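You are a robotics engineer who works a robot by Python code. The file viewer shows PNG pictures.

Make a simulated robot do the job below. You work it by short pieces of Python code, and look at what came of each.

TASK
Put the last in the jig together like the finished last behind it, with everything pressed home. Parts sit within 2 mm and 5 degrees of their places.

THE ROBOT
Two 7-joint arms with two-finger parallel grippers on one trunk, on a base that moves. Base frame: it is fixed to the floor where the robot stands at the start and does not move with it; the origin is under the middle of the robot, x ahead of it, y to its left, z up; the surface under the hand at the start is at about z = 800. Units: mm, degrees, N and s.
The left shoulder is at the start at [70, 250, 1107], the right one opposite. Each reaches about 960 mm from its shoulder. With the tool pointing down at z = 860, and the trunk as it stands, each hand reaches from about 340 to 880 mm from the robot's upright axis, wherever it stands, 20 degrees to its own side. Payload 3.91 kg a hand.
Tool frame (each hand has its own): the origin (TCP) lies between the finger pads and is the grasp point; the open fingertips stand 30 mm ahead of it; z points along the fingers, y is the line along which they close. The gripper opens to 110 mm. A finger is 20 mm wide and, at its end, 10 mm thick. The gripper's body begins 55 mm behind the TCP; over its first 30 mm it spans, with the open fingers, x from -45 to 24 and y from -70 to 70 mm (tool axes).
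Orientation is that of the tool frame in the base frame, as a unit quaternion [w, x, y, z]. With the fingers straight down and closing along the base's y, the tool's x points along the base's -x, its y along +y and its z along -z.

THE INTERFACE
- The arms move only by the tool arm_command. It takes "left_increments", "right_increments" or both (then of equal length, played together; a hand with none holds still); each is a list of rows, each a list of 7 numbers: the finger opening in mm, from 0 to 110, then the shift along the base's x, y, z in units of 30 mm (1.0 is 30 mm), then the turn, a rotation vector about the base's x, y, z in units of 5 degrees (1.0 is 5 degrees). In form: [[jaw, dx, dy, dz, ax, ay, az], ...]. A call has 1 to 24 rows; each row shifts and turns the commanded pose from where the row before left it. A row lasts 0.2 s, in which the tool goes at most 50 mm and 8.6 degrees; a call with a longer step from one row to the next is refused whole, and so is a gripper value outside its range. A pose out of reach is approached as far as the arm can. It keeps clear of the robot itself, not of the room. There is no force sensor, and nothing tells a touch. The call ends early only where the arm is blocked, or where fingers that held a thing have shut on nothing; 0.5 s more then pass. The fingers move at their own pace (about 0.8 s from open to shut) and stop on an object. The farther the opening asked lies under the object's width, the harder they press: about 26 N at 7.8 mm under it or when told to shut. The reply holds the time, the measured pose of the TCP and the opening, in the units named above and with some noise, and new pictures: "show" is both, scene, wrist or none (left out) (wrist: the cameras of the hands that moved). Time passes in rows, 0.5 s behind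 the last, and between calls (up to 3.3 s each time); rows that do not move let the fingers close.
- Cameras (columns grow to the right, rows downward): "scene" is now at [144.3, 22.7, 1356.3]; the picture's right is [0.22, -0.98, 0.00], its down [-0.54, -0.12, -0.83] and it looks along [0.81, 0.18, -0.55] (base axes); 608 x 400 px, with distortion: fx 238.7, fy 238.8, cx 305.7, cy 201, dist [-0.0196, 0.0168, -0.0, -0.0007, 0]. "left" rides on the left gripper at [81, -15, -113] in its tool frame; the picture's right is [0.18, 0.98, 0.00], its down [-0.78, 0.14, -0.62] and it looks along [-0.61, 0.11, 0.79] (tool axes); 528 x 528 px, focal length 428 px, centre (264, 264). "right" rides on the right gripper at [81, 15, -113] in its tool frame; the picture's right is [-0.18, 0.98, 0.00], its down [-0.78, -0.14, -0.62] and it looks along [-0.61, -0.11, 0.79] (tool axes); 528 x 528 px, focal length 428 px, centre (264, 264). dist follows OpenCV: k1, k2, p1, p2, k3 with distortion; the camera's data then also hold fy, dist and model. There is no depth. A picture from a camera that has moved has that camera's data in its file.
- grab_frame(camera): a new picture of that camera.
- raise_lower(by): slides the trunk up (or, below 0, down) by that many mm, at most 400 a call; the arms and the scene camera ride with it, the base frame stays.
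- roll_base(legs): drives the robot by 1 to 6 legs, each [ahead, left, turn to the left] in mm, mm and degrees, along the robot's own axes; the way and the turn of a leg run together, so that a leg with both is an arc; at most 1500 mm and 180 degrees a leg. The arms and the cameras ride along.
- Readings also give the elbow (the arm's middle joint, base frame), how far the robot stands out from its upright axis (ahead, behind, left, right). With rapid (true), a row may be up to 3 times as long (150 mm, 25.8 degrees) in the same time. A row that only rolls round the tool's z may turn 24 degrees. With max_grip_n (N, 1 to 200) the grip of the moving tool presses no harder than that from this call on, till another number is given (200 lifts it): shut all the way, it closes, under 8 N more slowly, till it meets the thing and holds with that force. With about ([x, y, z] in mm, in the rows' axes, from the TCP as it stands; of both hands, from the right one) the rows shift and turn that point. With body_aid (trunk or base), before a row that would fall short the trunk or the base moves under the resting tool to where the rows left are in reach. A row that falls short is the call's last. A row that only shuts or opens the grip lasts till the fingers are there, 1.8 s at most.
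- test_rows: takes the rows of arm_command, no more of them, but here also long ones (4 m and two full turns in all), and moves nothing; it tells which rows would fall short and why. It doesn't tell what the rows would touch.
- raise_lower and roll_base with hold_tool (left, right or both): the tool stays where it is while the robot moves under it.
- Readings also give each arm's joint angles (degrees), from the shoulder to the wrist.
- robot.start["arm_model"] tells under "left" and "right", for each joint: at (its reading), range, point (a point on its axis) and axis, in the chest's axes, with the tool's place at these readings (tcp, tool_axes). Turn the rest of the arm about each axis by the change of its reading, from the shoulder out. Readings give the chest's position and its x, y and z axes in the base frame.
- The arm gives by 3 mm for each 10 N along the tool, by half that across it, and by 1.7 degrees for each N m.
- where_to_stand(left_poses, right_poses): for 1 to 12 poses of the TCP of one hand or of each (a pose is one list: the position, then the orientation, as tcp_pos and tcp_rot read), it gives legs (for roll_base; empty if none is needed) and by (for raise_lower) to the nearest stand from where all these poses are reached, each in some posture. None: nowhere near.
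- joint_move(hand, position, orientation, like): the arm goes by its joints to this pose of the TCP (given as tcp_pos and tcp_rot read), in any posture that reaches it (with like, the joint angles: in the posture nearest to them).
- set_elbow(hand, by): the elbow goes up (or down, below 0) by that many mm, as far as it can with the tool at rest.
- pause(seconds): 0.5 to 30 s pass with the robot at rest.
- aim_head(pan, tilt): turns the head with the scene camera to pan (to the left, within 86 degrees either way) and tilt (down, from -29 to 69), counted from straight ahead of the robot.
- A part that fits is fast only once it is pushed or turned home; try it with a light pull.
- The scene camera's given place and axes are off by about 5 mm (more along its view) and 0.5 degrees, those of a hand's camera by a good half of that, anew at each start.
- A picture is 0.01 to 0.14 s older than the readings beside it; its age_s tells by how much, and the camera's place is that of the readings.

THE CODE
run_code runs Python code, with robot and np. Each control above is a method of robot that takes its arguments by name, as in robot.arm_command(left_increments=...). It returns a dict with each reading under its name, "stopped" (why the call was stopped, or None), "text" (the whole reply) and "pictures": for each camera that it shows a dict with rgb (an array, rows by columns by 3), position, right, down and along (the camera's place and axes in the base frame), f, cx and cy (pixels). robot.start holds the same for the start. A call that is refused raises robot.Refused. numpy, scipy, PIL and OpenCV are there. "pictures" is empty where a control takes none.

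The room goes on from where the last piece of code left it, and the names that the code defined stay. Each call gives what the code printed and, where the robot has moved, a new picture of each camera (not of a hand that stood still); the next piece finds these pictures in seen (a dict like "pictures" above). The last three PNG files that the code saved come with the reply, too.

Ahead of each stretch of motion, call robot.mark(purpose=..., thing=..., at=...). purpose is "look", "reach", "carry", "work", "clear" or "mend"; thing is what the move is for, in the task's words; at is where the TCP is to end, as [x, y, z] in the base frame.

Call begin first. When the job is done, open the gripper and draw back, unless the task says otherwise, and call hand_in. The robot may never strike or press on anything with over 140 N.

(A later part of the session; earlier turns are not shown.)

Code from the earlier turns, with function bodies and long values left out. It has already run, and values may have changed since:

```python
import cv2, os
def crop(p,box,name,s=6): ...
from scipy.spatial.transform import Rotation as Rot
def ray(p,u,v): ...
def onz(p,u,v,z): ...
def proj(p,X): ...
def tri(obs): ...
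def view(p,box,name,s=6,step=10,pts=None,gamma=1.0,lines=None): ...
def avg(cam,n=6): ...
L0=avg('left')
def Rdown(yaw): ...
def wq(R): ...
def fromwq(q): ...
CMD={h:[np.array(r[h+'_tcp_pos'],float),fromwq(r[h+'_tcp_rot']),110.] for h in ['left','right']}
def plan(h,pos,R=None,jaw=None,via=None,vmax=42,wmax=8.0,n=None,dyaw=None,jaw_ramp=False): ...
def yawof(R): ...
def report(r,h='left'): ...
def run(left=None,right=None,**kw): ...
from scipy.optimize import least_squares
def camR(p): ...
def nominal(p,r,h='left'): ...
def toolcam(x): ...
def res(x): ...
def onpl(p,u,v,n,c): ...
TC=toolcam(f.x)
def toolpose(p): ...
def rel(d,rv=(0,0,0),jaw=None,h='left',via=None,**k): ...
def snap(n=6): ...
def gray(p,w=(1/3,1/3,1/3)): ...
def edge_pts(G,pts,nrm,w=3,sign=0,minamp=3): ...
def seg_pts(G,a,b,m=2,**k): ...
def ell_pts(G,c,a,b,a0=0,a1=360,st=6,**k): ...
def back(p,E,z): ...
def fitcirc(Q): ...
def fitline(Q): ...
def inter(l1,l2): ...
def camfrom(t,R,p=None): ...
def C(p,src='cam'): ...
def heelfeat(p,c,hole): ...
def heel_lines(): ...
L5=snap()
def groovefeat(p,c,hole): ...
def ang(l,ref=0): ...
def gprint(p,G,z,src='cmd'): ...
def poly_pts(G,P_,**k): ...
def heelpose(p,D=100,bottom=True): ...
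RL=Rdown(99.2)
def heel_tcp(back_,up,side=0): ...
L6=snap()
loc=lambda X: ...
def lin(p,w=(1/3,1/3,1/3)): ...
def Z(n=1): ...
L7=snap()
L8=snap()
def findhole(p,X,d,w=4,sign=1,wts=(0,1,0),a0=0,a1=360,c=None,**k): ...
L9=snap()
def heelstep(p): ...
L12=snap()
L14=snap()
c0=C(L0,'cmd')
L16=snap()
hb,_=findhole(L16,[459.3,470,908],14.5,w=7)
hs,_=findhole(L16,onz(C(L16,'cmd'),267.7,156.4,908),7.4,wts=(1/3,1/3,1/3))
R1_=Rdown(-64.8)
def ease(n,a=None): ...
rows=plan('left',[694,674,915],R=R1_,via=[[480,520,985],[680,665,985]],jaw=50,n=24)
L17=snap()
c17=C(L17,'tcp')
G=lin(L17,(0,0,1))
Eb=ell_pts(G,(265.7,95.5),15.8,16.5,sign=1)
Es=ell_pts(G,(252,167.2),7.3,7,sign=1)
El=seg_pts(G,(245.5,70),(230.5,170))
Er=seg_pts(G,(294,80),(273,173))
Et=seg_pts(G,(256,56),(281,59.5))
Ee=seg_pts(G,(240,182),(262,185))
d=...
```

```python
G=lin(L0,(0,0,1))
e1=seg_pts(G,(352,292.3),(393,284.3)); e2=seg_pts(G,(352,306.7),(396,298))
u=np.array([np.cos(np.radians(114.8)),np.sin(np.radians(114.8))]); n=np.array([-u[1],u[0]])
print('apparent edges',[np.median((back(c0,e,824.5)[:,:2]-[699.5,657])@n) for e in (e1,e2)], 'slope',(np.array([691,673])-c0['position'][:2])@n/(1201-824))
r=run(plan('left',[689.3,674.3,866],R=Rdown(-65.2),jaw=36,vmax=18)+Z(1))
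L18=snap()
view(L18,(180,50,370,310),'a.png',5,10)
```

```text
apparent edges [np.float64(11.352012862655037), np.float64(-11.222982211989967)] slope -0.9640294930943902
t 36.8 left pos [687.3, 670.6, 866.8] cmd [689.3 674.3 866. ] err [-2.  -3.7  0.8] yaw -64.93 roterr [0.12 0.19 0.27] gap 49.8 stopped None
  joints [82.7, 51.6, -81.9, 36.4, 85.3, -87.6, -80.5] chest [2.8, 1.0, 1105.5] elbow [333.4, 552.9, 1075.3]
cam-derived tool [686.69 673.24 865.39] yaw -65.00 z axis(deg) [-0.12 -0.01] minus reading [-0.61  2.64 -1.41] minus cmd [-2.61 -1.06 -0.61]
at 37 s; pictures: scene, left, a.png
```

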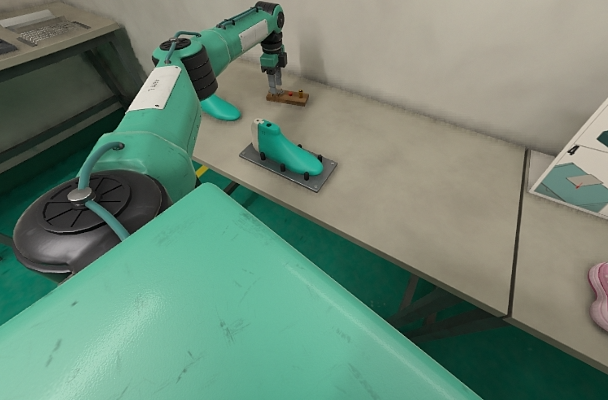

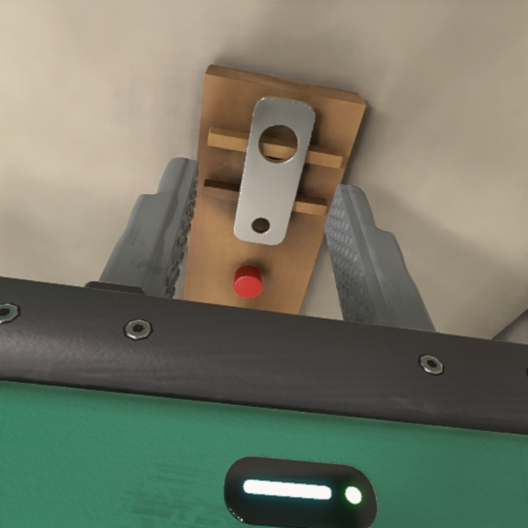

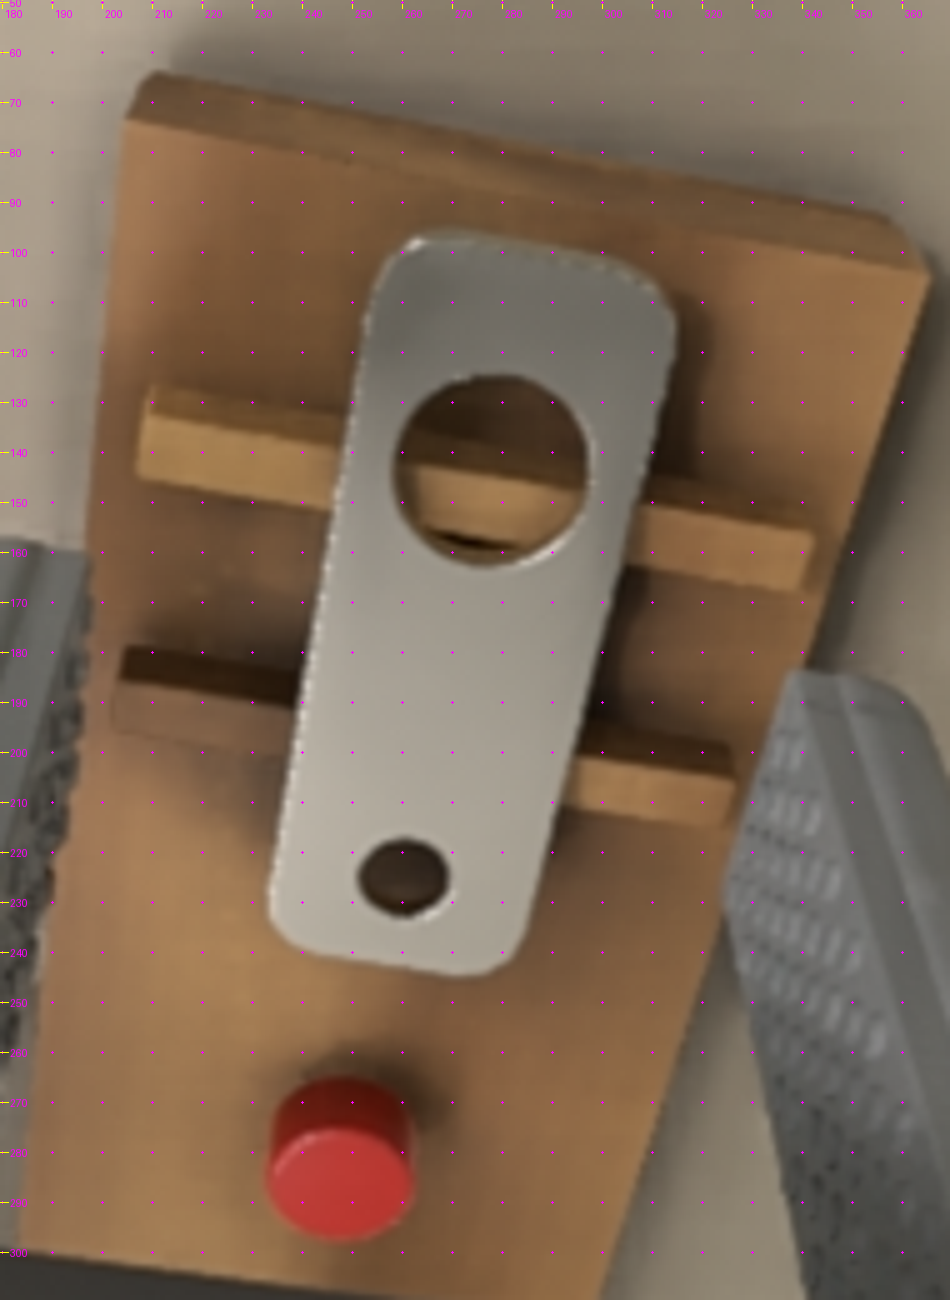

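```python
def H(rows,n=1): return rows+[[rows[-1][0],0,0,0,0,0,0]]*n
G=lin(L18,(0,0,1))
Eb=ell_pts(G,(277.7,143.5),19.5,19.2,sign=1); Es=ell_pts(G,(260.3,225),9.2,7.8,sign=1)
El=seg_pts(G,(252,114),(233.5,226)); Er=seg_pts(G,(314,121),(286,232))
for z in [38,40,42,44]:
    b=fitcirc(back(TC,Eb,z)); s=fitcirc(back(TC,Es,z)); d=b[:2]-s[:2]
    print(z,b,s,np.linalg.norm(d).round(2),np.degrees(np.arctan2(d[1],d[0])).round(2),[ang(fitline(back(TC,E,z))).round(2) for E in (El,Er)],[back(TC,E,z)[:,1].mean().round(2) for E in (El,Er)])
print([onz(TC,u,v,43.5) for u,v in [(208,132),(206.8,145),(342,156),(339,168),(203.5,185),(201.7,195.7),(326.5,205),(324,214.7)]])
c18=C(L18,'cmd');c17=C(L17,'cmd')
for a,b in [((252,167.2),(260.3,225)),((265.7,95.5),(277.7,143.5)),((209.5,86.5),(208,132)),((318,107.5),(342,156)),((306.5,151),(326.5,205)),((242,223.3),(247.7,286.5)),((207,38),(204.5,73.3)),((336.3,64.3),(365.5,104)),((211,32.7),(210,63.7))]:
    print(tri([(c17,*a),(c18,*b)]))
```

```text
38 [17.28  1.76 14.69  0.07] [-18.44   1.63   7.87   0.07] 35.73 0.21 [np.float64(0.22), np.float64(0.23)] [np.float64(-9.09), np.float64(12.65)]
40 [16.48  1.98 14.89  0.08] [-19.72   1.84   7.97   0.07] 36.2 0.21 [np.float64(0.22), np.float64(0.23)] [np.float64(-9.01), np.float64(13.01)]
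42 [15.68  2.19 15.08  0.08] [-20.99   2.06   8.08   0.08] 36.68 0.21 [np.float64(0.22), np.float64(0.23)] [np.float64(-8.94), np.float64(13.37)]
44 [14.88  2.41 15.28  0.08] [-22.27   2.27   8.18   0.08] 37.15 0.21 [np.float64(0.22), np.float64(0.23)] [np.float64(-8.87), np.float64(13.73)]
[array([ 15.08, -24.04,  43.5 ]), array([  9.96, -23.99,  43.5 ]), array([14.8 , 27.77, 43.5 ]), array([ 9.77, 28.06, 43.5 ]), array([ -7.09, -23.65,  43.5 ]), array([-12.09, -23.92,  43.5 ]), array([-7.24, 27.67, 43.5 ]), array([-11.99,  27.89,  43.5 ])]
(array([698.57, 657.65, 827.16]), [[0.6, -0.1], [-0.7, 0.1]])
(array([684.1 , 689.76, 825.13]), [[0.7, -0.2], [-0.9, 0.2]])
(array([661.55, 675.71, 817.13]), [[0.5, 0.1], [-0.6, -0.1]])
(array([707.24, 699.52, 824.62]), [[0.9, -0.5], [-1.1, 0.5]])
(array([716.76, 679.37, 823.52]), [[0.8, -0.3], [-1.0, 0.3]])
(array([712.19, 628.09, 829.46]), [[0.4, -0.0], [-0.4, 0.0]])
(array([650.15, 690.24, 805.73]), [[0.5, 0.1], [-0.6, -0.1]])
(array([702.87, 718.28, 819.96]), [[0.9, -0.8], [-1.1, 0.9]])
(array([650.81, 689.27, 785.95]), [[0.6, 0.1], [-0.7, -0.1]])
at 37 s; pictures: none, as the robot has not moved
```

```python
def T(v): return CMD['left'][1].apply(np.array(v,float))
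r=run(H(rel(T([2.3,1.85,13.0]),[0,0,-0.2],jaw=32,via=[T([2.3,1.85,5])],n=5)))
L19=snap()
def holepts(p,c,X,d,wts,sign=1,w=4,a0=0,a1=360,**k):
    X=np.array(X,float); G=lin(p,wts)
    for ww in (w,2.5):
        t=np.radians(np.arange(a0,a1,5)); U=np.c_[np.cos(t),np.sin(t),0*t]
        A=proj(c,X+U*d/2); B=proj(c,X+U*(d/2+.1)); N=(B-A)/np.linalg.norm(B-A,axis=1)[:,None]
        E=edge_pts(G,A,N,w=ww,sign=sign,**k); h=fitcirc(back(c,E,X[2])); X[:2]=h[:2]; d=h[2]
    return h,E
def platepose(p,xs=-21.6,y=0,z=28,**k):
    hb,Eb=holepts(p,TC,[xs+36,y,z],14.8,(0,0,1),w=6,**k); hs,Es=holepts(p,TC,[xs,y,z],7.9,(0,0,1),w=5,**k)
    L_=np.linalg.norm(hb[:2]-hs[:2]); z2=(z-TC['position'][2])*36.05/L_+TC['position'][2]
    b=fitcirc(back(TC,Eb,z2)); s=fitcirc(back(TC,Es,z2)); d=b[:2]-s[:2]
    print('plate z %.2f'%z2,b,s,'ang %.2f'%np.degrees(np.arctan2(d[1],d[0]))); return z2,b,s
platepose(L18,-19.3,1.8,39.4);platepose(L19)
view(L19,(180,70,370,310),'a.png',5,10)
```

```text
t 38.3 left pos [687.8, 676.0, 853.8] cmd [690.01 677.16 853.  ] err [-2.21 -1.16  0.8 ] yaw -65.00 roterr [0.03 0.25 0.4 ] gap 31.9 stopped None
  joints [81.8, 50.4, -81.6, 33.3, 85.3, -86.7, -82.3] chest [2.8, 1.1, 1105.4] elbow [339.9, 545.5, 1068.2]
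cam-derived tool [688.06 678.06 853.23] yaw -64.90 z axis(deg) [-0.25 -0.04] minus reading [ 0.26  2.06 -0.57] minus cmd [-1.96  0.9   0.23]
plate z 39.38 [16.73  1.91 14.83  0.08] [-19.32   1.77   7.94   0.07] ang 0.22
plate z 28.13 [12.5  -1.41 14.78  0.1 ] [-23.55  -1.57   7.92   0.05] ang 0.26
at 38 s; pictures: scene, left, a.png
```

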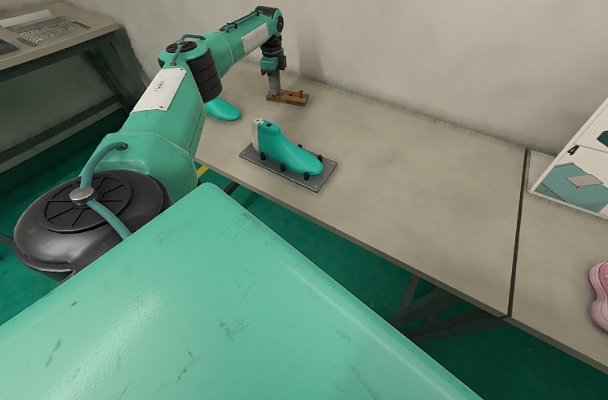

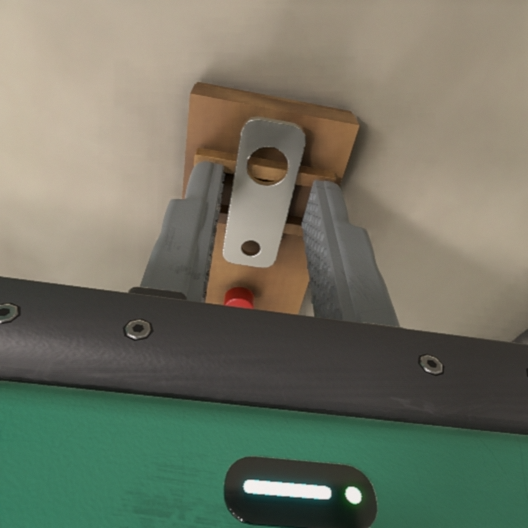

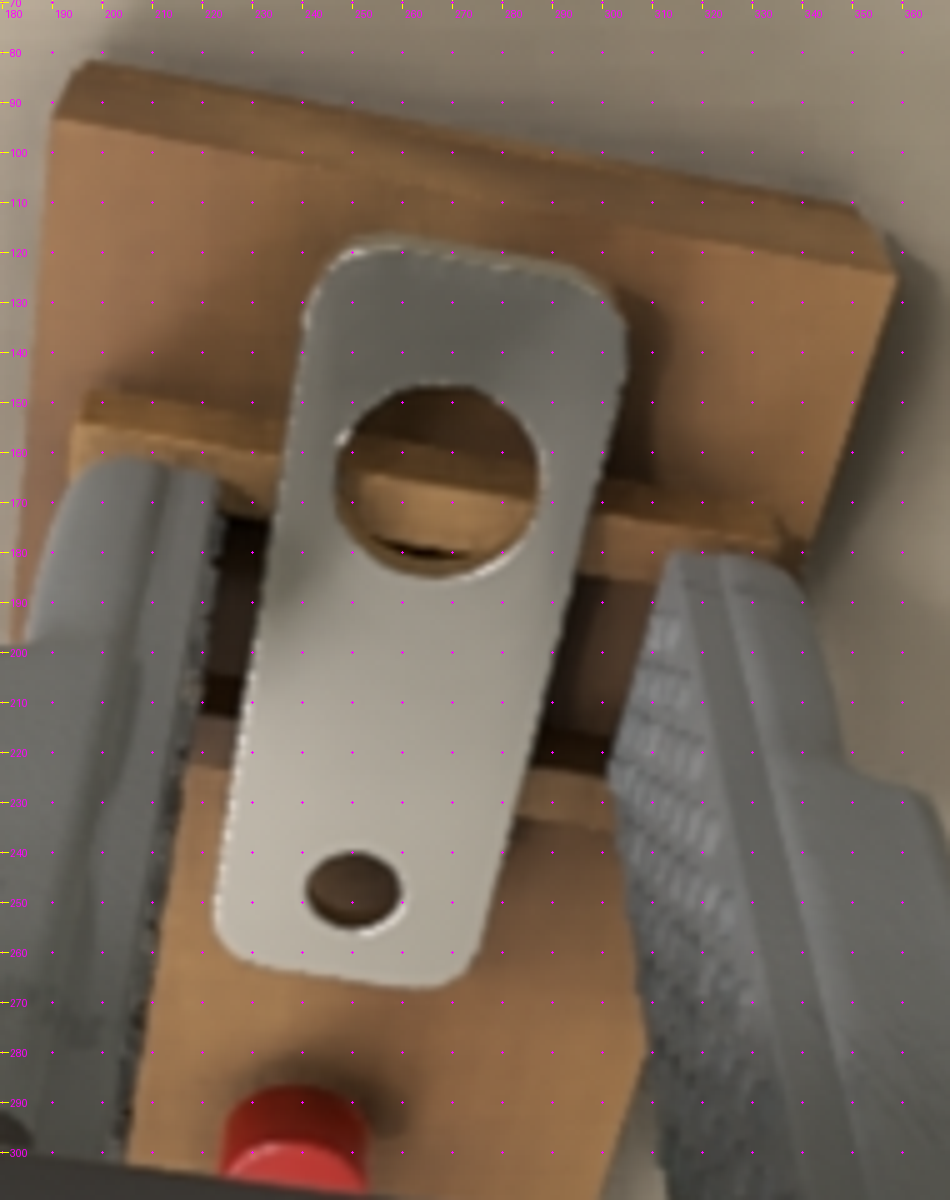

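```python
r=run(H(rel(T([-0.5,-0.6,1.2]),n=1)))
L20=snap(); platepose(L20,-23.5,-1.4)
d=np.clip(128+(L20['rgb']-L19['rgb'])*2,0,255); view(d,(180,70,370,310),'a.png',4,20)
```

```text
t 38.8 left pos [688.2, 675.5, 853.1] cmd [689.68 676.46 851.8 ] err [-1.48 -0.96  1.3 ] yaw -64.93 roterr [0.03 0.25 0.47] gap 31.9 stopped None
  joints [81.7, 50.3, -81.5, 33.3, 85.3, -86.7, -82.2] chest [2.8, 1.1, 1105.5] elbow [337.8, 544.2, 1070.0]
cam-derived tool [687.86 678.03 853.9 ] yaw -64.89 z axis(deg) [-0.3   0.04] minus reading [-0.34  2.53  0.8 ] minus cmd [-1.82  1.57  2.1 ]
plate z 27.55 [13.12 -1.3  14.76  0.08] [-22.93  -1.45   7.94   0.07] ang 0.24
at 39 s; pictures: scene, a.png
```

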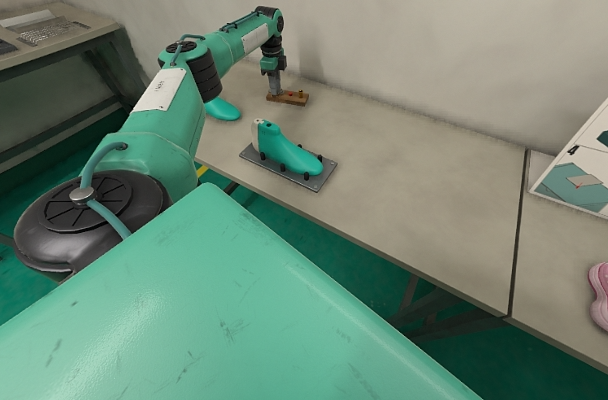

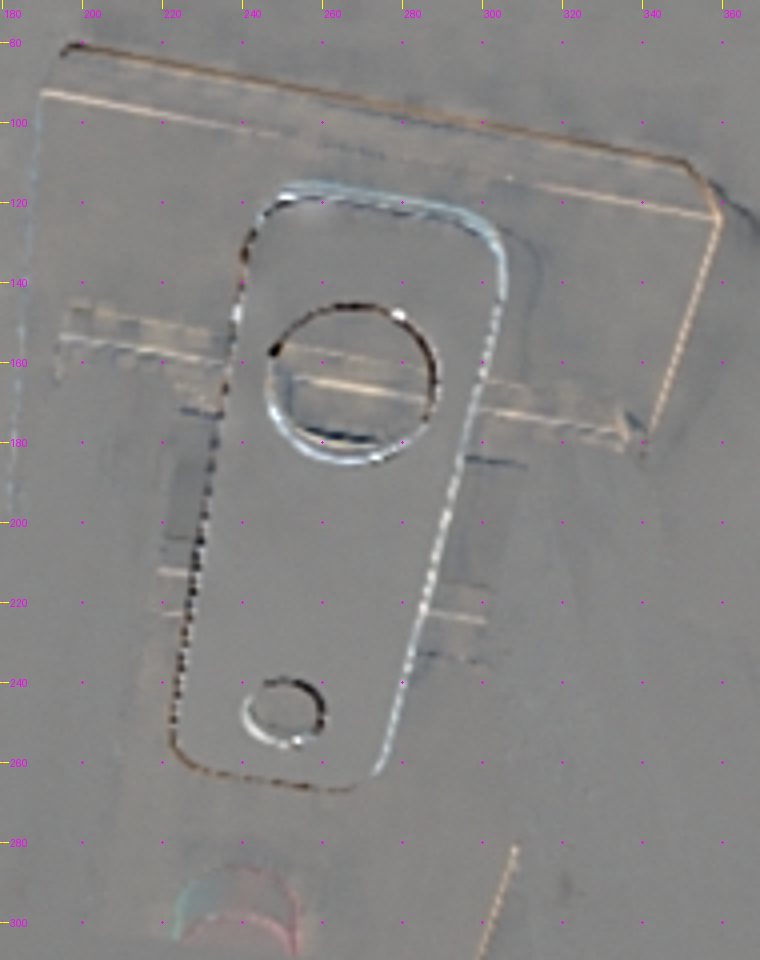

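```python
r=run([[13,0,0,0,0,0,0]],max_grip_n=12)
L21=snap(); platepose(L21,-23,0)
if 19<r['left_finger_gap']<24:
    robot.mark(purpose="carry",thing="plate of the last",at=[456.5,481,939])
    r=run(rel([0,0,20],vmax=10))
    L22=snap(); platepose(L22,-23,0)
    view(L22,(180,70,370,310),'a.png',5,10)
else: view(L21,(180,70,370,310),'a.png',5,10)
```

```text
t 40.1 left pos [687.9, 675.0, 853.2] cmd [689.68 676.46 851.8 ] err [-1.78 -1.46  1.4 ] yaw -65.50 roterr [-0.03  0.16 -0.1 ] gap 21.5 stopped None
  joints [81.6, 50.4, -81.4, 33.5, 85.3, -86.7, -82.6] chest [2.5, 1.0, 1105.5] elbow [337.7, 545.2, 1067.7]
cam-derived tool [687.09 677.71 852.86] yaw -65.43 z axis(deg) [-0.23 -0.06] minus reading [-0.81  2.71 -0.34] minus cmd [-2.59  1.25  1.06]
plate z 27.45 [13.49 -0.14 14.76  0.08] [-22.56  -0.13   7.89   0.06] ang -0.01
t 40.9 left pos [687.7, 674.7, 872.7] cmd [689.68 676.46 871.8 ] err [-1.98 -1.76  0.9 ] yaw -65.50 roterr [-0.03  0.16 -0.1 ] gap 21.5 stopped None
  joints [83.3, 50.9, -81.1, 34.4, 84.5, -88.5, -82.2] chest [2.8, 1.1, 1105.4] elbow [335.2, 543.9, 1079.1]
cam-derived tool [687.68 678.57 873.16] yaw -65.45 z axis(deg) [-0.18 -0.01] minus reading [-0.02  3.87  0.46] minus cmd [-2.    2.11  1.36]
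plate z 27.61 [13.42 -0.18 14.79  0.15] [-22.63  -0.13   7.95   0.05] ang -0.08
at 41 s; pictures: scene, left, a.png
```

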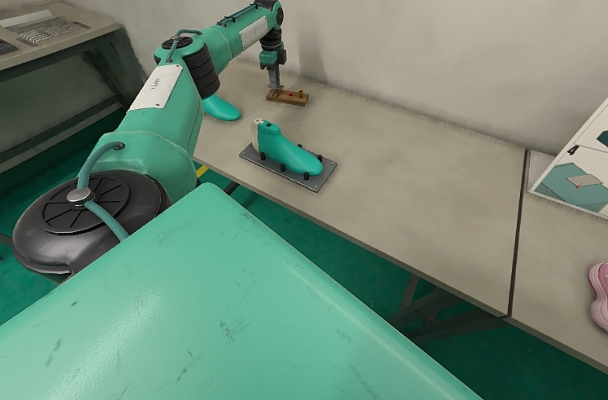

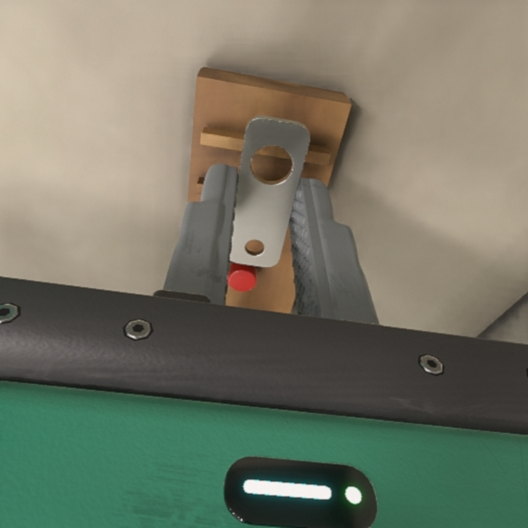

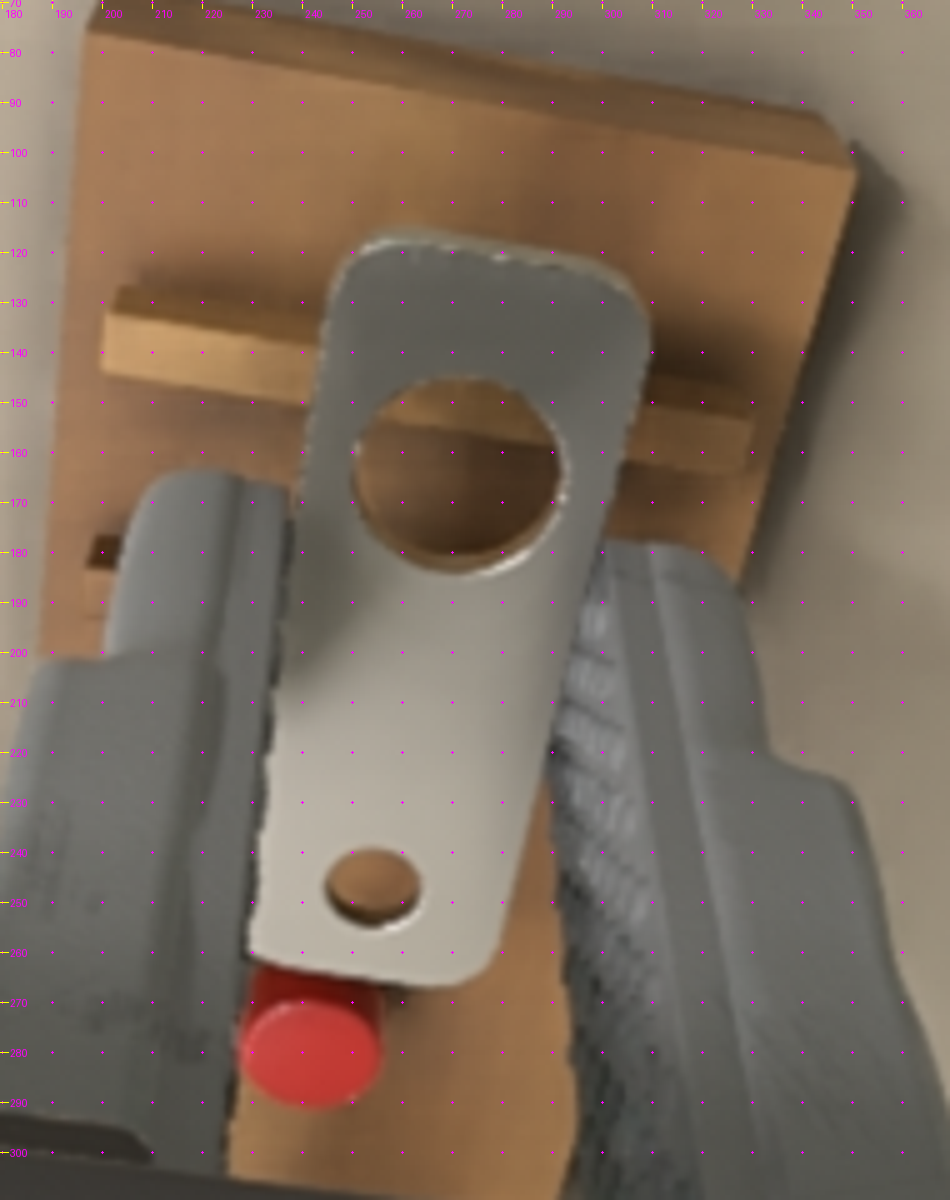

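```python
rows=plan('left',[457,481.5,953],R=RL,via=[[685,672,1000],[462,486,1030]],n=24)
print(np.sum(rows,0), np.linalg.norm(np.array(rows)[:,1:4],axis=1).max()*30)
r=run(rows)
L23=snap(); platepose(L23,-23,0)
view(L23,(190,20,370,290),'a.png',5,10)
```

```text
[312.    -7.76  -6.5    2.71  -0.     0.    32.92] 18.614259643935878
t 46.0 left pos [453.7, 479.1, 953.8] cmd [457.  481.5 953. ] err [-3.3 -2.4  0.8] yaw 99.25 roterr [-0.34  0.14  0.04] gap 21.5 stopped None
  joints [83.0, 85.1, -76.4, 115.3, 92.5, -96.1, 129.4] chest [3.5, 1.2, 1106.6] elbow [120.4, 648.6, 1105.0]
cam-derived tool [455.76 475.86 955.29] yaw 99.18 z axis(deg) [-0.14 -0.28] minus reading [ 2.06 -3.24  1.49] minus cmd [-1.24 -5.64  2.29]
plate z 27.38 [13.56  0.03 14.77  0.16] [-22.49   0.01   7.92   0.1 ] ang 0.02
at 46 s; pictures: scene, left, a.png
```

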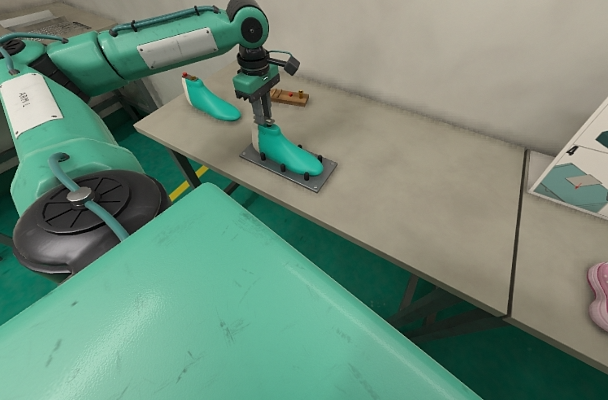

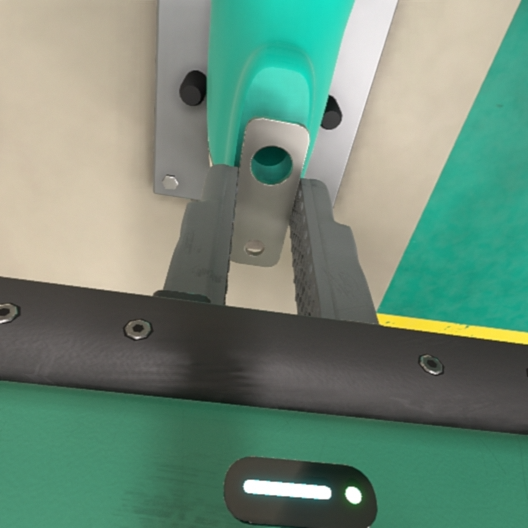

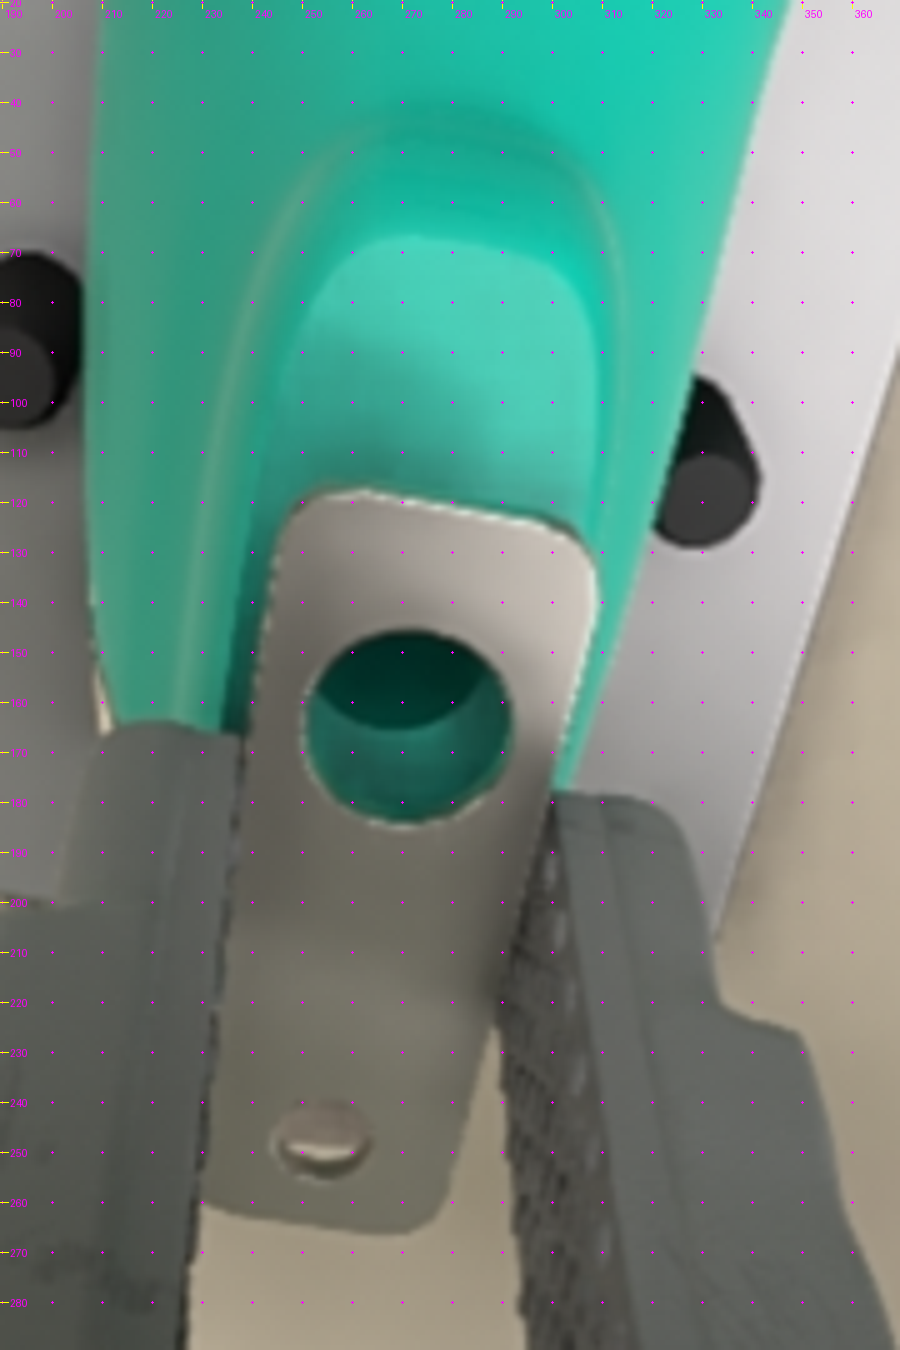

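```python
def fcam(x):   # x: pose of the last frame in tool frame -> camera in the last frame
    R=Rot.from_rotvec(np.radians(x[3:6])).inv(); M=R.as_matrix()@camR(TC)
    return dict(position=R.apply(TC['position']-x[:3]),right=M[:,0],down=M[:,1],along=M[:,2],f=428.3,cx=263.5,cy=263.5)
def backv(c,E,z):
    if len(E)==0: return np.zeros((0,3))
    d=c['along']+((E[:,0]-c['cx'])/c['f'])[:,None]*c['right']+((E[:,1]-c['cy'])/c['f'])[:,None]*c['down']
    return c['position']+d*((z-c['position'][2])/d[:,2])[:,None]
def prior_rot(p):
    Rm=Rot.concatenate([fromwq(p['r']['left_tcp_rot']),toolpose(p)[1]]).mean()
    return np.degrees((Rm.inv()*RL).as_rotvec())
x16=np.r_[CMD['left'][1].inv().apply([0,0,0]),0,0,0]
def init_pose(p,hole): 
    return np.r_[p['cmd'][1].inv().apply(np.array(hole)-p['cmd'][0]),np.degrees((p['cmd'][1].inv()*RL).as_rotvec())]
x16=init_pose(L16,[458.79,466.57,908]); c=fcam(x16); G=lin(L16)
for a,b in [((166,5),(160,138)),((395,5),(341,168)),((163,145),(222,154)),((300,167),(336,173))]:
    Q=backv(c,seg_pts(G,a,b,w=4),100); print(len(Q),np.median(Q,0),Q.std(0),ang(fitline(Q),45))
view(L23,(140,0,230,210),'a.png',5,10); view(L23,(320,0,410,210),'b.png',5,10)
```

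```text
130 [-40.69 -61.6  100.  ] [21.36  0.3   0.  ] 0.35149759271412506
168 [-26.91  59.98 100.  ] [27.41  0.12  0.  ] 0.22761627399741258
56 [-85.08 -41.   100.  ] [ 0.52 10.52  0.  ] 89.76709988094353
33 [-85.58  44.37 100.  ] [0.25 6.61 0.  ] 89.99910774973961
at 46 s; pictures: a.png, b.png
```

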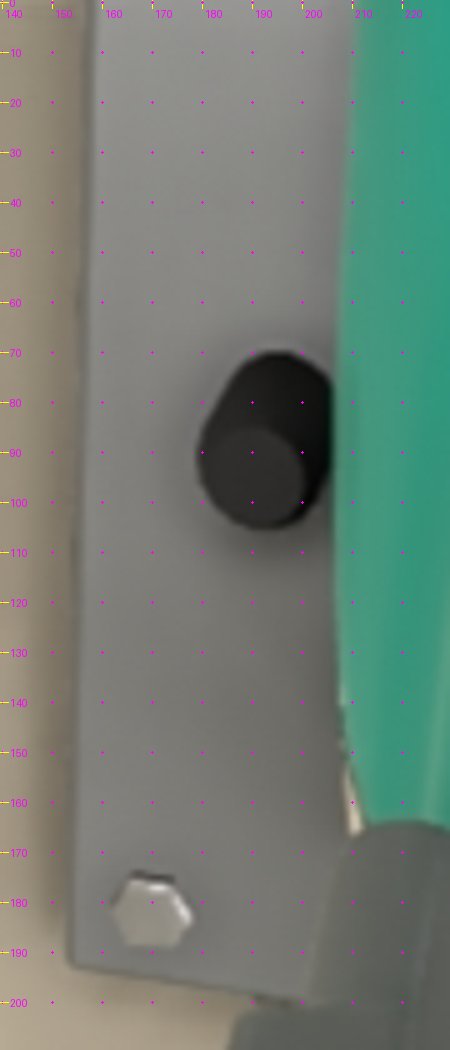

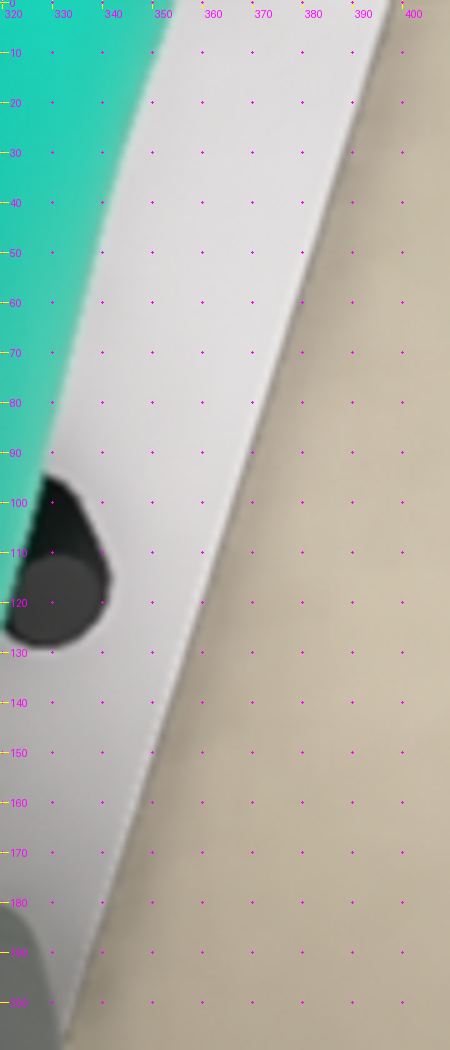

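```python
def chroma(p):
    a=np.asarray(p['rgb'],float)+5; return 300*a[...,2]/a[...,0]
def model_edges(G,c,Pm,Nm,**k):
    A=proj(c,Pm);B=proj(c,Pm+0.1*Nm); Tn=proj(c,Pm+0.1*np.cross([0,0,1],Nm))-A
    N=np.c_[Tn[:,1],-Tn[:,0]]; N*=np.sign((N*(B-A)).sum(1))[:,None]; N/=np.linalg.norm(N,axis=1)[:,None]
    ok=(A[:,1]>4)&(A[:,0]>4)&(A[:,0]<523)
    m=k.pop('mask',None)
    if m is not None: ok&=m(A)
    E=edge_pts(G,A[ok],N[ok],**k); return E if len(E) else np.zeros((0,2))
def fingermask(p,extra=None):
    g=p['r']['left_finger_gap']/2; M=np.zeros((528,528),np.uint8)
    for s in (-1,1):
        Q=proj(TC,[(x,s*y,z) for x in (-11,11) for y,z in ((g,31),(g+13,31),(g+20,0),(g+22,-50),(g,-50))])
        cv2.fillConvexPoly(M,cv2.convexHull(np.int32(Q)),1)
    if extra is not None: cv2.fillConvexPoly(M,cv2.convexHull(np.int32(extra)),1)
    M=cv2.dilate(M,np.ones((7,7),np.uint8)); M[280:]=1
    return lambda A:M[np.clip(A[:,1],0,527).astype(int),np.clip(A[:,0],0,527).astype(int)]==0
JM=np.array([-61.6,60,-85.3,14.45])
def jigobs(p,x,extra=None,arc=(0,360),w=5):
    c=fcam(x); G=chroma(p); m=fingermask(p,extra); xs=np.arange(-80,60,1.5); ys=np.r_[np.arange(-57,-30,1.),np.arange(34,56,1.)]
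    o={}
    o['l']=model_edges(G,c,np.c_[xs,0*xs+JM[0],0*xs+100],np.tile([0,-1,0],(len(xs),1)),w=w,sign=-1,mask=m)
    o['r']=model_edges(G,c,np.c_[xs,0*xs+JM[1],0*xs+100],np.tile([0,1,0],(len(xs),1)),w=w,sign=-1,mask=m)
    o['b']=model_edges(G,c,np.c_[0*ys+JM[2],ys,0*ys+100],np.tile([-1,0,0],(len(ys),1)),w=w,sign=-1,mask=m)
    if arc is None: o['h']=np.zeros((0,2))
    else:
        t=np.radians(np.arange(*arc,4)); U=np.c_[np.cos(t),np.sin(t),0*t]
        o['h']=model_edges(lin(p,(0,1,0)),c,U*JM[3]/2,U,w=min(w,4),sign=1,minamp=1)
    return o
def jigres(x,o,pr,J=None,Dz=100):
    J=JM if J is None else J; c=fcam(x)
    return np.r_[(backv(c,o['l'],Dz)[:,1]-J[0])/.6,(backv(c,o['r'],Dz)[:,1]-J[1])/.6,(backv(c,o['b'],Dz)[:,0]-J[2])/.6,(np.linalg.norm(backv(c,o['h'],0)[:,:2],axis=1)-J[3]/2)/.2,(x[3:6]-pr)/[.12,.12,.3]]
def track(p,x=None,extra=None,arc=(0,360),quiet=False):
    x=init_pose(p,[459.2,469,908]) if x is None else x; pr=prior_rot(p)+RB
    for w in (7,3):
        o=jigobs(p,x,extra,arc if w==3 else None,w)
        f_=least_squares(lambda x:jigres(x,o,pr),x,loss='soft_l1',f_scale=.5); x=f_.x
    p['x']=x;p['o']=o
    if not quiet: print('last in tool',x,'rot-prior',x[3:]-pr,[len(v) for v in o.values()],f_.fun.std().round(2))
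    return x
RB=np.zeros(3)
heelmask=[(205,85),(320,100),(333,125),(320,200),(210,200)]
PS=[(L5,heelmask),(L6,heelmask),(L7,heelmask),(L8,heelmask),(L9,heelmask),(L12,heelmask),(L14,heelmask),(L16,None)]
for p,e in PS: track(p,extra=e)
def allres(v):
    return np.r_[np.concatenate([jigres(v[8+6*i:14+6*i],p['o'],prior_rot(p)+v[4:7],v[:4],v[7]) for i,(p,e) in enumerate(PS)]),(v[7]-100)/1,(v[8+6*5+2]-12.8)/.5]
f_=least_squares(allres,np.r_[JM,0,0,0,100,np.concatenate([p['x'] for p,e in PS])],loss='soft_l1',f_scale=.5)
print(f_.x[:8]); print(f_.x[8:].reshape(-1,6)); print([ (p['cmd'][0][2]-f_.x[10+6*i]).round(1) for i,(p,e) in enumerate(PS)])
```

```text
last in tool [ 47.81  -2.51 118.67  -0.38   0.59  -0.74] rot-prior [-0.41  0.56 -0.07] [41, 50, 18, 33] 0.6
last in tool [42.16  1.68 79.4  -0.3   0.36  0.27] rot-prior [-0.19  0.17 -0.09] [48, 63, 21, 51] 1.3
last in tool [41.49  1.51 76.41 -0.17  0.19  0.39] rot-prior [-0.05  0.05  0.05] [48, 64, 22, 44] 1.51
last in tool [39.03 -0.55 66.3  -0.33  0.72  0.35] rot-prior [-0.16  0.55 -0.02] [50, 65, 25, 44] 0.97
last in tool [40.83  0.81 25.13 -0.17  0.21  0.36] rot-prior [-0.09  0.06  0.05] [53, 62, 5, 53] 1.35
last in tool [41.04 -0.6  11.16 -0.17  0.18  0.36] rot-prior [ 0.03  0.09 -0.07] [54, 60, 4, 49] 1.04
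last in tool [39.94 -0.28 11.8  -0.11  0.08  0.49] rot-prior [0.02 0.02 0.08] [54, 61, 4, 90] 0.32
last in tool [41.94  0.61 55.05 -0.18  0.26  0.41] rot-prior [0.09 0.11 0.03] [49, 65, 49, 90] 0.32
[-10.77  11.22 -15.09   2.54   0.74  -0.78   0.13  18.72]
[[ 72.04 -12.35 -70.88   0.66  -0.72  -0.58]
 [ 71.06 -11.64 -78.18   0.59  -0.59   0.42]
 [ 70.95 -11.69 -78.77   0.63  -0.64   0.47]
 [ 70.55 -12.02 -80.44   0.55  -0.58   0.53]
 [ 70.88 -11.8  -87.99   0.65  -0.63   0.43]
 [ 70.92 -12.07 -90.48   0.56  -0.69   0.55]
 [ 70.74 -12.01 -90.4    0.63  -0.72   0.57]
 [ 71.06 -11.85 -82.65   0.54  -0.67   0.62]]
[np.float64(1100.9), np.float64(1069.1), np.float64(1065.7), np.float64(1057.3), np.float64(1023.9), np.float64(1010.7), np.float64(1012.1), np.float64(1047.8)]
at 46 s; pictures: none, as the robot has not moved
```

```python
def track(p,x=None,extra=None,arc=(0,360),quiet=False,hw=8):
    x=init_pose(p,[459.2,469,908]) if x is None else x; pr=prior_rot(p)+RB
    for w in (hw,4,3):
        o=jigobs(p,x,extra,None,w)
        if arc is not None:
            t=np.radians(np.arange(*arc,4)); U=np.c_[np.cos(t),np.sin(t),0*t]
            o['h']=model_edges(lin(p,(0,1,0)),fcam(x),U*JM[3]/2,U,w=w,sign=1,minamp=1)
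        f_=least_squares(lambda x:jigres(x,o,pr),x,loss='soft_l1',f_scale=.5); x=f_.x
    p['x']=x;p['o']=o
    if not quiet: print('last in tool',x,'rot-prior',x[3:]-pr,[len(v) for v in o.values()],f_.fun.std().round(2))
    return x
for it in range(2):
    for p,e in PS: track(p,extra=e,quiet=it==0)
    def allres(v):
        return np.r_[np.concatenate([jigres(v[7+6*i:13+6*i],p['o'],prior_rot(p)+v[4:7],v[:4]) for i,(p,e) in enumerate(PS)]),(v[7+6*5+2]-12.8)/.01,(v[3]-14.45)/0.02]
    f_=least_squares(allres,np.r_[JM,RB,np.concatenate([p['x'] for p,e in PS])])
    JM=f_.x[:4];RB=f_.x[4:7]
    print(f_.x[:7],f_.fun.std()); print(f_.x[7:].reshape(-1,6)); print(np.array([ (p['cmd'][0][2]-f_.x[9+6*i]) for i,(p,e) in enumerate(PS)]))
x23=track(L23,init_pose(L23,[459.6,470,907]),arc=(135,225),hw=6)
```

```text
[-61.7   60.79 -83.79  14.43  -0.02  -0.31   0.02] 0.2589976598507155
[[ 47.26  -2.37 121.59  -0.17  -0.24  -0.77]
 [ 40.51   1.29  82.    -0.39  -0.05   0.28]
 [ 39.54   0.7   78.93  -0.46  -0.11   0.39]
 [ 38.35  -0.41  68.72  -0.17  -0.07   0.45]
 [ 39.05   0.59  27.    -0.17  -0.08   0.41]
 [ 39.37  -0.46  12.8    0.    -0.11   0.42]
 [ 39.56  -0.14  13.04   0.1   -0.37   0.42]
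 [ 41.57   0.76  56.79   0.01  -0.5    0.5 ]]
[908.41 908.88 907.95 908.17 908.88 907.38 908.64 908.39]
last in tool [ 47.26  -2.37 121.62  -0.21  -0.26  -0.72] rot-prior [-0.21  0.03 -0.08] [42, 51, 18, 62] 0.22
last in tool [40.5   1.29 82.02 -0.42 -0.06  0.32] rot-prior [-0.27  0.06 -0.07] [49, 64, 21, 90] 0.24
last in tool [39.52  0.69 78.99 -0.49 -0.14  0.45] rot-prior [-0.35  0.04  0.09] [50, 65, 22, 90] 0.28
last in tool [38.35 -0.41 68.7  -0.17 -0.04  0.42] rot-prior [0.03 0.1  0.04] [51, 67, 26, 90] 0.21
last in tool [39.04  0.59 27.02 -0.17 -0.05  0.38] rot-prior [-0.06  0.11  0.05] [54, 63, 5, 90] 0.22
last in tool [39.33 -0.44 12.92  0.02 -0.07  0.39] rot-prior [ 0.24  0.16 -0.06] [55, 60, 4, 90] 0.27
last in tool [39.56 -0.13 13.05  0.12 -0.41  0.4 ] rot-prior [ 0.28 -0.16 -0.04] [55, 61, 5, 90] 0.3
last in tool [41.55  0.78 56.92  0.02 -0.54  0.49] rot-prior [ 0.31 -0.37  0.1 ] [51, 66, 49, 90] 0.32
[-61.74  60.76 -83.94  14.43  -0.04  -0.25   0.01] 0.26149157537882506
[[ 47.26  -2.37 121.6   -0.19  -0.17  -0.77]
 [ 40.51   1.29  81.99  -0.4    0.02   0.26]
 [ 39.54   0.69  78.91  -0.47  -0.05   0.38]
 [ 38.35  -0.41  68.71  -0.18   0.01   0.43]
 [ 39.04   0.59  27.01  -0.18  -0.01   0.39]
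 [ 39.37  -0.46  12.8   -0.01  -0.04   0.4 ]
 [ 39.57  -0.14  13.01   0.09  -0.31   0.39]
 [ 41.57   0.76  56.79  -0.01  -0.44   0.5 ]]
[908.4  908.89 907.97 908.17 908.87 907.38 908.67 908.39]
last in tool [11.88 -0.42 45.83  0.35 -0.6  -0.16] rot-prior [ 0.2  -0.07 -0.18] [72, 68, 4, 23] 0.22
at 46 s; pictures: none, as the robot has not moved
```

```python
r=run(H(rel(T([-2.0,-0.4,13.0]),n=4)))
L24=snap(); platepose(L24,-23,0)
x=track(L24,x23+[2,0.4,-13,0,0,0],arc=(120,240),hw=5)
view(L24,(215,100,335,275),'a.png',7,10,pts=L24['o']['h'][::3])
```

```text
t 47.1 left pos [454.2, 482.2, 941.2] cmd [457.08 483.54 940.  ] err [-2.88 -1.34  1.2 ] yaw 99.08 roterr [-0.25  0.06 -0.12] gap 21.5 stopped None
  joints [81.7, 85.6, -77.1, 115.2, 91.6, -94.3, 128.7] chest [3.4, 1.2, 1106.6] elbow [119.7, 648.4, 1103.5]
cam-derived tool [454.35 481.1  942.42] yaw 99.22 z axis(deg) [-0.07 -0.3 ] minus reading [ 0.15 -1.1   1.22] minus cmd [-2.72 -2.44  2.42]
plate z 27.04 [13.72  0.05 14.74  0.1 ] [-22.33  -0.06   7.84   0.08] ang 0.18
last in tool [15.57 -0.48 32.68  0.35 -0.61  0.  ] rot-prior [ 0.28 -0.1   0.05] [70, 68, 5, 30] 0.25
at 47 s; pictures: scene, left, a.png
```

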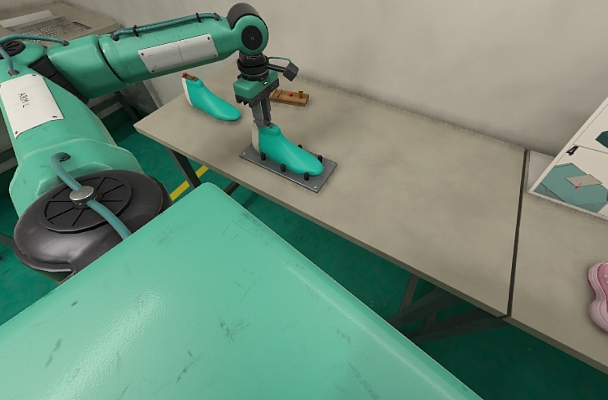

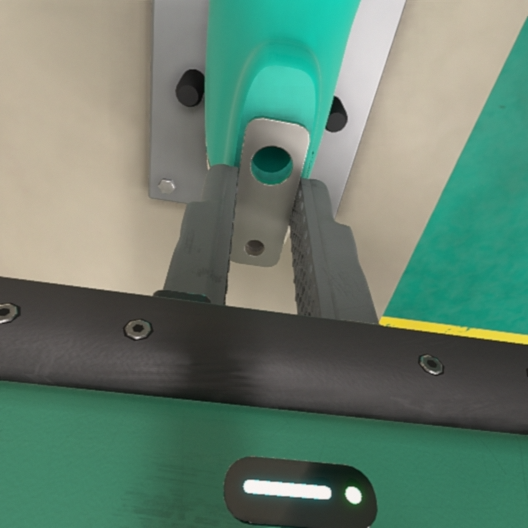

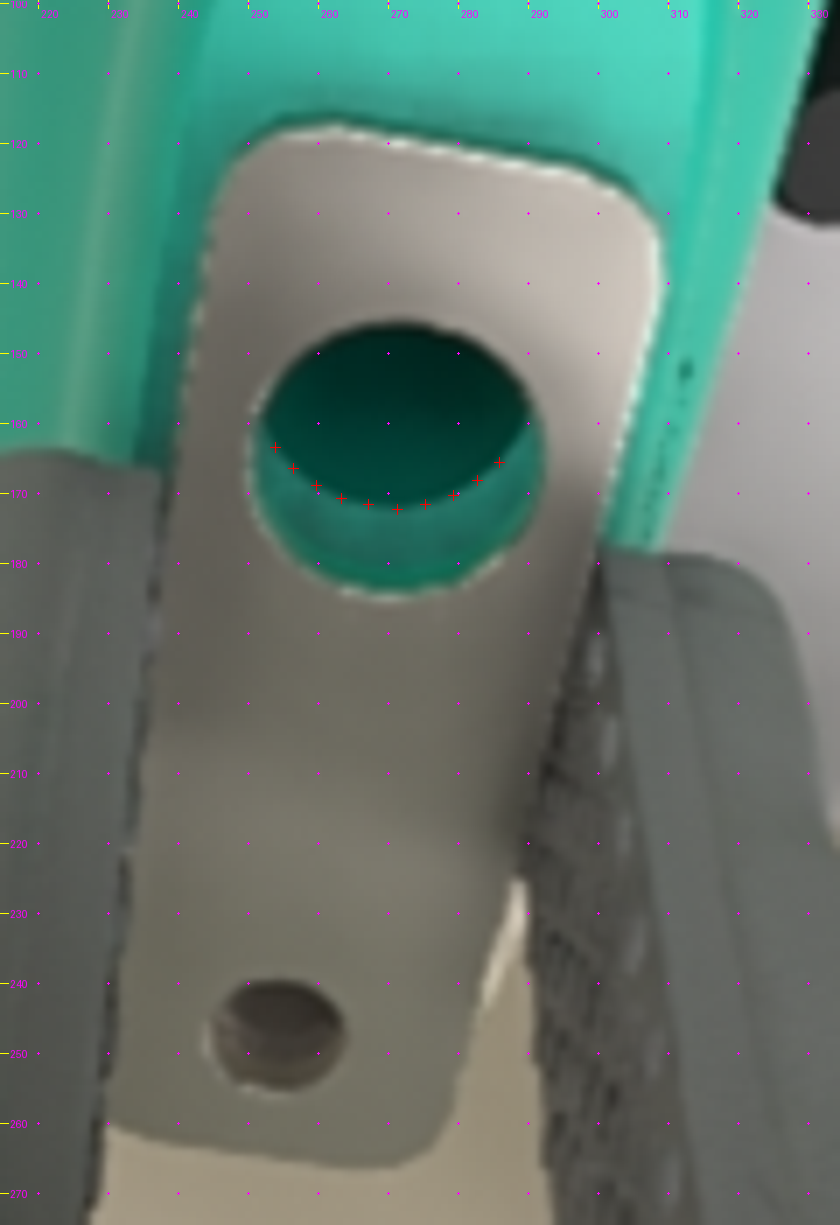

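```python
r=run(H(rel(T([1.3,-0.4,2.3]),n=2)))
L25=snap(); platepose(L25,-23,0)
x=track(L25,L24['x']+[-1,0.3,-2.3,0,0,0],arc=(125,235),hw=3)
view(L25,(215,100,335,275),'a.png',7,10,pts=L25['o']['h'][::3])
```

```text
t 47.8 left pos [453.8, 481.6, 941.1] cmd [457.68 482.32 937.7 ] err [-3.88 -0.72  3.4 ] yaw 99.08 roterr [-0.25  0.06 -0.12] gap 21.5 stopped None
  joints [81.6, 85.4, -77.0, 115.2, 91.5, -94.2, 128.9] chest [2.6, 0.7, 1106.7] elbow [122.2, 647.1, 1106.1]
cam-derived tool [456.34 479.21 940.54] yaw 99.27 z axis(deg) [ 0.02 -0.18] minus reading [ 2.54 -2.39 -0.56] minus cmd [-1.34 -3.11  2.84]
plate z 26.94 [13.74  0.05 14.77  0.09] [-22.31  -0.04   7.8    0.07] ang 0.13
last in tool [14.38 -0.47 32.11  0.26 -0.53 -0.01] rot-prior [ 0.23 -0.08  0.01] [71, 68, 5, 27] 0.62
at 48 s; pictures: scene, a.png
```

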